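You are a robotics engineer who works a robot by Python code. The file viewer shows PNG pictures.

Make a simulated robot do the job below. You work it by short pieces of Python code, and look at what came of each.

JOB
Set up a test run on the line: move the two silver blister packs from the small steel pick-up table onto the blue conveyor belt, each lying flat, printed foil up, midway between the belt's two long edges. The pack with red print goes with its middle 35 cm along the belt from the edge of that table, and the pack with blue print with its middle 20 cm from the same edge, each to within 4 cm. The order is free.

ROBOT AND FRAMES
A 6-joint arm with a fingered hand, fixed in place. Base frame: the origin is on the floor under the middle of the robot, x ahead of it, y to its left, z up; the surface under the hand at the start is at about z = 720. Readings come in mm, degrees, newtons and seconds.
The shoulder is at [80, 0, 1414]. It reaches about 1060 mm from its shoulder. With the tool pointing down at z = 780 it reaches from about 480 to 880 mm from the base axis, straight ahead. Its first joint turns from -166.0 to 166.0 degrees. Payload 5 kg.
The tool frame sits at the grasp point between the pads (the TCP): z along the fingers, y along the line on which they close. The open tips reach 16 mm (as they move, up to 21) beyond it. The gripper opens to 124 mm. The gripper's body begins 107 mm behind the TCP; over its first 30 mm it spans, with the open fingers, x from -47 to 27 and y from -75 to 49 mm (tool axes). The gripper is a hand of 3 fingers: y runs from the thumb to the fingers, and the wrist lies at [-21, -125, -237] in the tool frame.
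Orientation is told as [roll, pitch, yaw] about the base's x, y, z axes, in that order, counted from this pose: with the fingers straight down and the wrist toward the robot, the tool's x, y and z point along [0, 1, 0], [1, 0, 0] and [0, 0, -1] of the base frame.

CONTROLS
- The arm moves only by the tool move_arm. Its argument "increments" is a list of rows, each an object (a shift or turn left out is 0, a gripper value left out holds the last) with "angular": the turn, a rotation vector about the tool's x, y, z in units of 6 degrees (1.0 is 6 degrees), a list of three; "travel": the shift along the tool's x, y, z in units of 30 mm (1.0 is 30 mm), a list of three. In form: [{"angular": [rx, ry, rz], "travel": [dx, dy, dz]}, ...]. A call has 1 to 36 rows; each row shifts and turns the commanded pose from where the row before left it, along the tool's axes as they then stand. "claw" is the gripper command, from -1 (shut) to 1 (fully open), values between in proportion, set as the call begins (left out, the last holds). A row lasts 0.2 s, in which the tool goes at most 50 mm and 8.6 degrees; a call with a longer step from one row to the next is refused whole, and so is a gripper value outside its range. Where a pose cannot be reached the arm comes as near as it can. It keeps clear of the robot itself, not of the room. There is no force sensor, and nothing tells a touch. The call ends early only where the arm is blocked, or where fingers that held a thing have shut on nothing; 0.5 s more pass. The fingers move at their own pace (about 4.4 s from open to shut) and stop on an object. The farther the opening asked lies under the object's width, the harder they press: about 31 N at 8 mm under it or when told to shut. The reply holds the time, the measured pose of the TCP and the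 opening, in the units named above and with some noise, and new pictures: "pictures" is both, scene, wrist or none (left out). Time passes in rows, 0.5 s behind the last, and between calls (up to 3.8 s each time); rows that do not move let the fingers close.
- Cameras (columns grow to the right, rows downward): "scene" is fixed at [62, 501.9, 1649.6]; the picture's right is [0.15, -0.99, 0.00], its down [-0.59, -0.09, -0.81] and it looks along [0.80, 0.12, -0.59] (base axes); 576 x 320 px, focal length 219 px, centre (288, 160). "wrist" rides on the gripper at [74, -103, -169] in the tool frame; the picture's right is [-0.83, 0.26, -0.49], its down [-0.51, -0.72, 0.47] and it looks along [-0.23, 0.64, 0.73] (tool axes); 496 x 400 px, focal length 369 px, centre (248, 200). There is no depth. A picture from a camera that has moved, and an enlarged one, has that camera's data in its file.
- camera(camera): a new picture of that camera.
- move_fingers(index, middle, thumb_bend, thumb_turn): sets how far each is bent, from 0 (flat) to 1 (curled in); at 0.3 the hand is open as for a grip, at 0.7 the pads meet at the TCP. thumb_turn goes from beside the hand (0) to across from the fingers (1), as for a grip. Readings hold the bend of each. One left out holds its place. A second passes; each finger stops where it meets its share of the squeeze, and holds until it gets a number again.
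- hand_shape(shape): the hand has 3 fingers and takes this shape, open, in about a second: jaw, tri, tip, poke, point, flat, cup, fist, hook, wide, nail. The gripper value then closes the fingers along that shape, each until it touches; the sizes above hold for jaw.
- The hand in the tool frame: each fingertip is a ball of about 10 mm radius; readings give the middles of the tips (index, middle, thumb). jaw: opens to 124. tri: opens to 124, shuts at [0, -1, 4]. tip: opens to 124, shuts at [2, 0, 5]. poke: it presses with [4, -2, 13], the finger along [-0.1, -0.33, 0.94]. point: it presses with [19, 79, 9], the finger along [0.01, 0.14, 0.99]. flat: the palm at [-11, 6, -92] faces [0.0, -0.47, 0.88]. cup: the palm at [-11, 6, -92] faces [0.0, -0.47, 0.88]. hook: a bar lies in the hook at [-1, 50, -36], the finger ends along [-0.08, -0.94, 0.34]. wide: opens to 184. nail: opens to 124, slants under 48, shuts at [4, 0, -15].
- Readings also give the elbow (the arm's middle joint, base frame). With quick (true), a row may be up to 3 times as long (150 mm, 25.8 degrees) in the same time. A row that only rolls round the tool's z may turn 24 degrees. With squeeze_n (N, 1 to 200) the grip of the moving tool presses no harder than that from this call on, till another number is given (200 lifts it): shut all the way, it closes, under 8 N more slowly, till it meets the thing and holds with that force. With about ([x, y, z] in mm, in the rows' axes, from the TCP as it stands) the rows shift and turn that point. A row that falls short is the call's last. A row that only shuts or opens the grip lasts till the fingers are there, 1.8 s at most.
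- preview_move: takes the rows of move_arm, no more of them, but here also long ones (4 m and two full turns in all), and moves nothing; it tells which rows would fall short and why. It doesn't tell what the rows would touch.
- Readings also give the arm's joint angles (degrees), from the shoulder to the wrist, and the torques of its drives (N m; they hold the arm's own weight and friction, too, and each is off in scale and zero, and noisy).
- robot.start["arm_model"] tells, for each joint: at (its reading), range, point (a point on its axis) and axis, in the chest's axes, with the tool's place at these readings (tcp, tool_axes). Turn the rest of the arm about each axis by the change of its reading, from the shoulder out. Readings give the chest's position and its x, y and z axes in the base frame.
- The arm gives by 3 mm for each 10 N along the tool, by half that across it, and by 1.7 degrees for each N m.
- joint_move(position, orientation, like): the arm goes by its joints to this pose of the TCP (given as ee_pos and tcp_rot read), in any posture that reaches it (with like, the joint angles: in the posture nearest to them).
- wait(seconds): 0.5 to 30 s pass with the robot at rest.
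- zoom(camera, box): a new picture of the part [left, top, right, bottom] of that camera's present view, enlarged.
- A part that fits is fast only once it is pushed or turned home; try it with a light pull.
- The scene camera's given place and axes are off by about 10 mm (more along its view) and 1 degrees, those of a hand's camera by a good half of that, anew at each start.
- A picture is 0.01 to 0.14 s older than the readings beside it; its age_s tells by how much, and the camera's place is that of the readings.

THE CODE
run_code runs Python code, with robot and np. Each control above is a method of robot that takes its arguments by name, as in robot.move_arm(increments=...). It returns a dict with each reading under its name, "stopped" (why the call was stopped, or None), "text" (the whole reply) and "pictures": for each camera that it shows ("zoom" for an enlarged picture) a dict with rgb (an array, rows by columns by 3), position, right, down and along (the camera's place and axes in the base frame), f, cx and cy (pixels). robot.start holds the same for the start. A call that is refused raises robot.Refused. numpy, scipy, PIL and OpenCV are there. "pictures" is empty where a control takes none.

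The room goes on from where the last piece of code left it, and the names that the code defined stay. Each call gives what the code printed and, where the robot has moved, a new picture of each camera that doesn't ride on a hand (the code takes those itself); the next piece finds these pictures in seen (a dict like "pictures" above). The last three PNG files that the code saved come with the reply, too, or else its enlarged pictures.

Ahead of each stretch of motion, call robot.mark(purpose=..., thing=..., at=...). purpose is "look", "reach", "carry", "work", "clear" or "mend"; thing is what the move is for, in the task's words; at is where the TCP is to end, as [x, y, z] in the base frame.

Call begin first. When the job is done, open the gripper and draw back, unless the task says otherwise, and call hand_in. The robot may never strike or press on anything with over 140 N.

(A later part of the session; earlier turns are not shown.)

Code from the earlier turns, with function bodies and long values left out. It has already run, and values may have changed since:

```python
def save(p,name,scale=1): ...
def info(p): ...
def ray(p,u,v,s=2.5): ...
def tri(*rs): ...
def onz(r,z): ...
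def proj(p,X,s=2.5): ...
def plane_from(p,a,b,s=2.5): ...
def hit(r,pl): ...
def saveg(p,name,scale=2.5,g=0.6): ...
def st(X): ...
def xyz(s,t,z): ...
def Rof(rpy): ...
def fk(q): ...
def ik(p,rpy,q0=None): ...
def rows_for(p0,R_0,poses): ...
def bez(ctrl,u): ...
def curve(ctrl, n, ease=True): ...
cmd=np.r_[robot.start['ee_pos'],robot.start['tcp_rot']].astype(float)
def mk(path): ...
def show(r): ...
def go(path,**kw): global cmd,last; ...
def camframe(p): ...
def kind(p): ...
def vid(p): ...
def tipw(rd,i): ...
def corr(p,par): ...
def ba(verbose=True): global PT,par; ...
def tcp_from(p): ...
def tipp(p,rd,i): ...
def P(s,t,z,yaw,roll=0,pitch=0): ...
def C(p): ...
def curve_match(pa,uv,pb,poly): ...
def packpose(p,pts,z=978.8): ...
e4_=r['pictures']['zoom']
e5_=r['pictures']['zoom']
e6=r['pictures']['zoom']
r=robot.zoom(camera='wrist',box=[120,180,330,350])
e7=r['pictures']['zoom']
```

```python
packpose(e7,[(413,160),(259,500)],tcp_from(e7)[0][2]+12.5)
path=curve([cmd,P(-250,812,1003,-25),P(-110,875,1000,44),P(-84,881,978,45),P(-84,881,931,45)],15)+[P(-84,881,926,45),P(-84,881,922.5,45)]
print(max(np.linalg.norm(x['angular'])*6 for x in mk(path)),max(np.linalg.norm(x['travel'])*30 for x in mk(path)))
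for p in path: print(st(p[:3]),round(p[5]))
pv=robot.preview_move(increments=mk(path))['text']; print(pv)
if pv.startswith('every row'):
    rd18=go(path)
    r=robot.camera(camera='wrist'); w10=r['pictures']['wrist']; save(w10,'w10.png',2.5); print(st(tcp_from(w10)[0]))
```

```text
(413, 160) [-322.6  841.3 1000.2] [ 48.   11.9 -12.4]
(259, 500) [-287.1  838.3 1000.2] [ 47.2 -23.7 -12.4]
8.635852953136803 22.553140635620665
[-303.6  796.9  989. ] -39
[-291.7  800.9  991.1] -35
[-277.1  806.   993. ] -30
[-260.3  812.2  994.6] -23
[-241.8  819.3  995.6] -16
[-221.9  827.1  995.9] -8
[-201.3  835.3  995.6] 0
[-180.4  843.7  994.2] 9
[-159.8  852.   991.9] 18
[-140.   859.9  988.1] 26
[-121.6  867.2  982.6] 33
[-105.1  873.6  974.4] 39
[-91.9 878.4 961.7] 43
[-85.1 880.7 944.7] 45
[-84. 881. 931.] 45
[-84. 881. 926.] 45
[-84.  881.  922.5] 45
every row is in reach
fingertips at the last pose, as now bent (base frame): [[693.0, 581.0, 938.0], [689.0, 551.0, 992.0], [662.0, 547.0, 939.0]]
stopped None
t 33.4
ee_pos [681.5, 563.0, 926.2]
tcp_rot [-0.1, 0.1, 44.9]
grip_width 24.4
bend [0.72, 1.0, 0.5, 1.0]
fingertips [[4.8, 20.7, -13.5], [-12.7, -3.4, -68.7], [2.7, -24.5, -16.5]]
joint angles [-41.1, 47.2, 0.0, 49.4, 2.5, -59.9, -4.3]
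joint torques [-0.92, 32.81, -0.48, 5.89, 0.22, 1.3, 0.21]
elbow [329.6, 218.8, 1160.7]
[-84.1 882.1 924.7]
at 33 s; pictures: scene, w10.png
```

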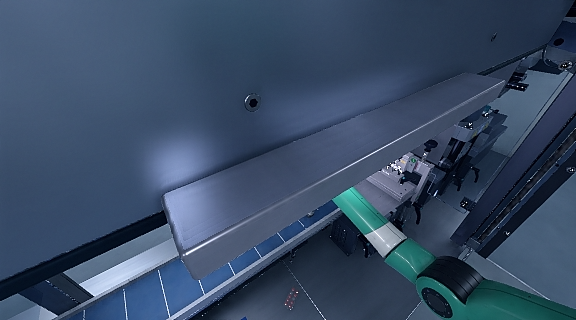

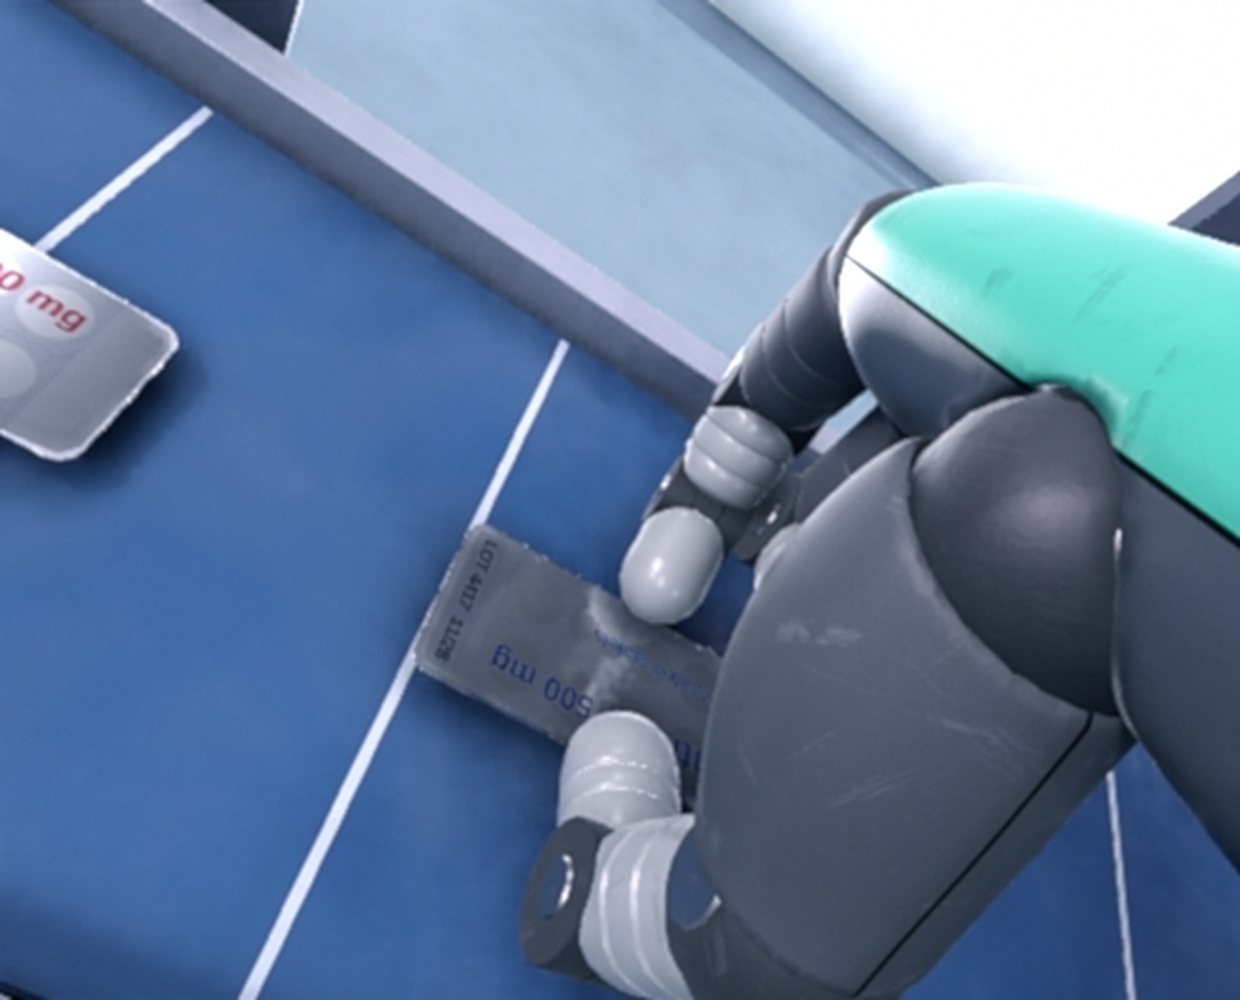

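```python
end=P(-60,690,1100,45)
robot.mark(purpose='clear',thing='blister pack with blue print',at=[float(x) for x in end[:3]])
rd19=go([cmd.copy()],claw=-0.2)
path=curve([cmd,P(-84,881,1010,45),P(-80,850,1085,45),end],11)
pv=robot.preview_move(increments=mk(path))['text']; print(pv)
if pv.startswith('every row') and rd19['grip_width']>45:
    rd20=go(path,claw=1)
    r=robot.camera(camera='wrist'); w11=r['pictures']['wrist']; save(w11,'w11.png',2.5); print(st(tcp_from(w11)[0]))
```

```text
stopped None
t 34.4
ee_pos [681.3, 562.7, 922.6]
tcp_rot [0.0, 0.2, 44.8]
grip_width 49.5
bend [0.62, 0.93, 0.43, 1.0]
fingertips [[2.3, 35.2, -13.7], [-13.5, -5.1, -56.4], [3.2, -36.2, -15.1]]
joint angles [-41.1, 47.1, 0.0, 49.3, 2.5, -59.6, -4.3]
joint torques [0.15, 35.48, -0.09, 7.34, 0.19, 1.15, 0.28]
elbow [330.8, 217.8, 1160.5]
every row is in reach
fingertips at the last pose, as now bent (base frame): [[552.0, 471.0, 1114.0], [535.0, 431.0, 1157.0], [502.0, 421.0, 1115.0]]
stopped None
t 37.1
ee_pos [530.3, 443.5, 1102.3]
tcp_rot [-0.1, 0.0, 44.8]
grip_width 115.4
bend [0.31, 0.93, 0.34, 0.97]
fingertips [[0.3, 69.5, 3.7], [-13.5, -5.1, -56.4], [1.2, -72.4, 1.5]]
joint angles [-42.2, 30.7, 0.0, 110.6, 1.5, -104.3, -1.8]
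joint torques [0.81, 27.07, -0.56, 5.27, 0.22, 1.08, 0.12]
elbow [262.0, 168.1, 1077.7]
[ -60.4  689.2 1101.5]
at 37 s; pictures: scene, w11.png
```

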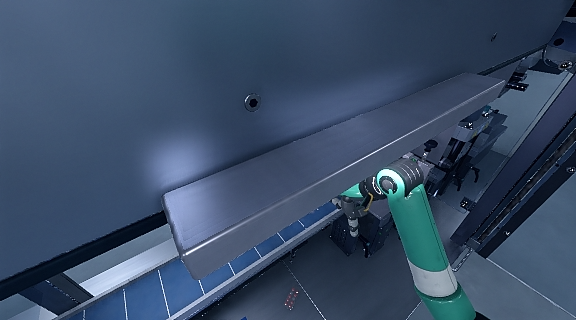

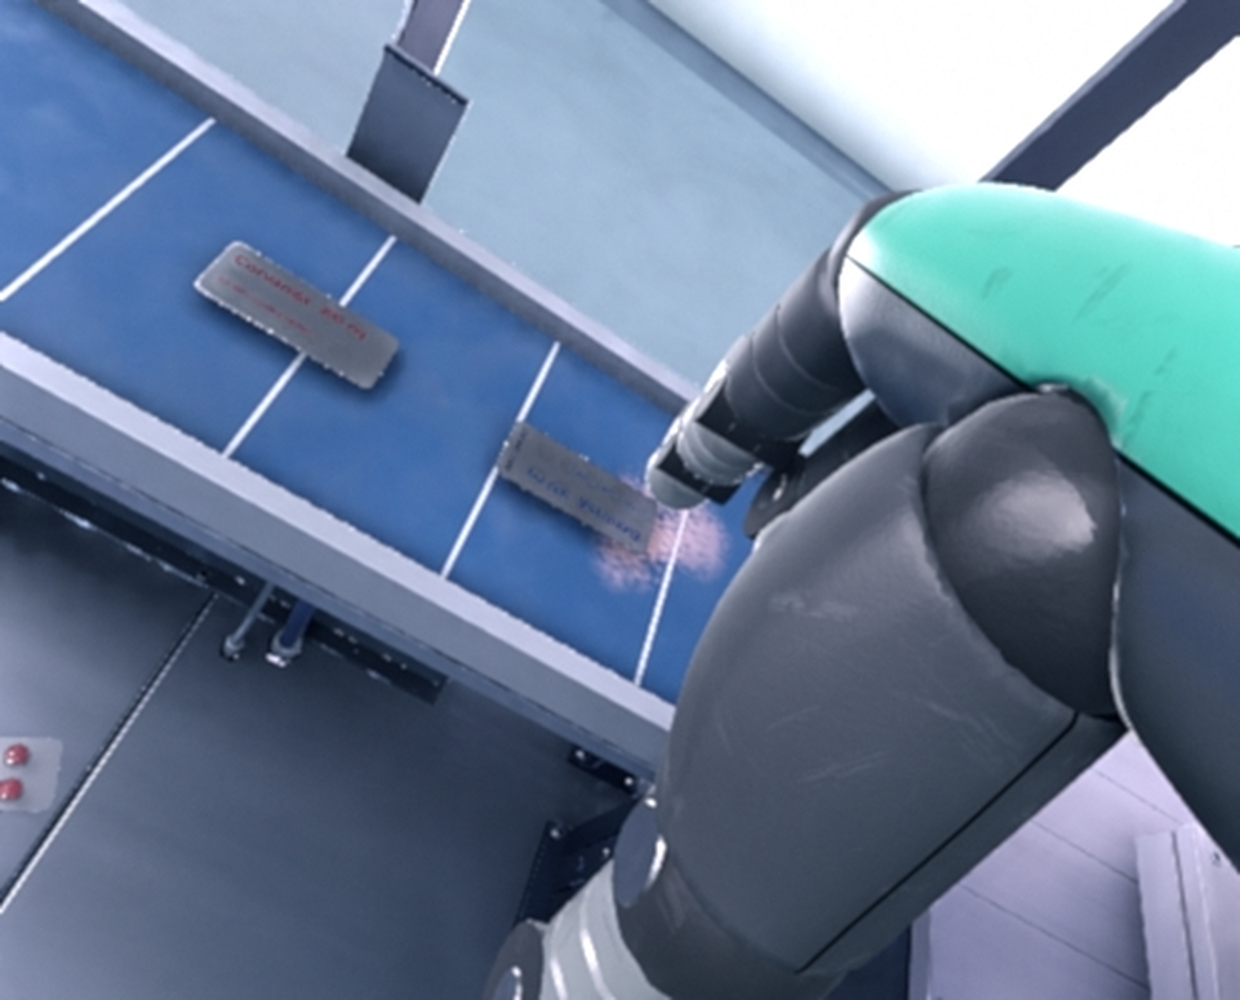

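```python
c=C(w11); S=lambda uv,z: st(onz(ray(c,*uv),z))
edge=np.mean([S(uv,972)[0] for uv in [(929,915),(927,995)]])
near=np.mean([S(uv,945.5)[1] for uv in [(226,457),(444,578),(638,684)]]); far=np.mean([S(uv,928)[1] for uv in [(213,120),(394,237),(557,342)]])
print(edge,near,far)
for n,pts in [('red',[(236,239),(402,341),(370,392),(192,286)]),('blue',[(521,420),(661,505),(646,559),(495,470)])]:
    Q=np.array([S(uv,934.5) for uv in pts]); m=Q.mean(0)
    print(n,'along',round(m[0]-edge,1),'off middle',round(m[1]-(near+far)/2,1),'sides',np.linalg.norm(Q-np.roll(Q,1,0),axis=1))
r=robot.zoom(camera='wrist',box=[60,70,290,255]); save(r['pictures']['zoom'],'f1.png',2.5)
```

```text
-277.3437239419031 790.1430505541801 966.2543692992649
red along 348.7 off middle 3.4 sides [37.  85.  37.1 85.3]
blue along 196.9 off middle 1.5 sides [35.7 84.  35.9 85.7]
at 39 s; pictures: f1.png
```

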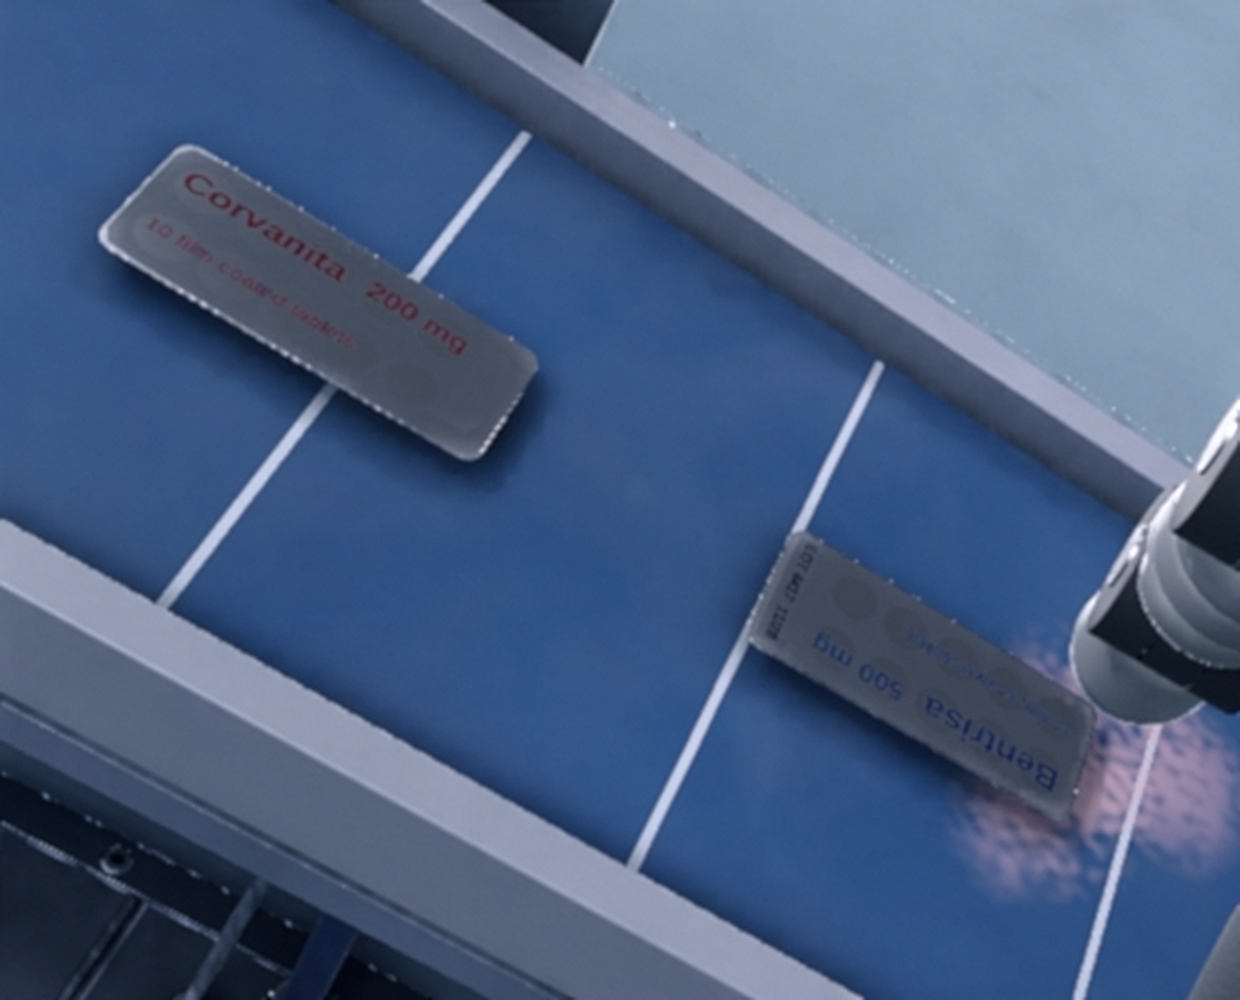

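Request:
hand_in()

```text
Handed in.
```

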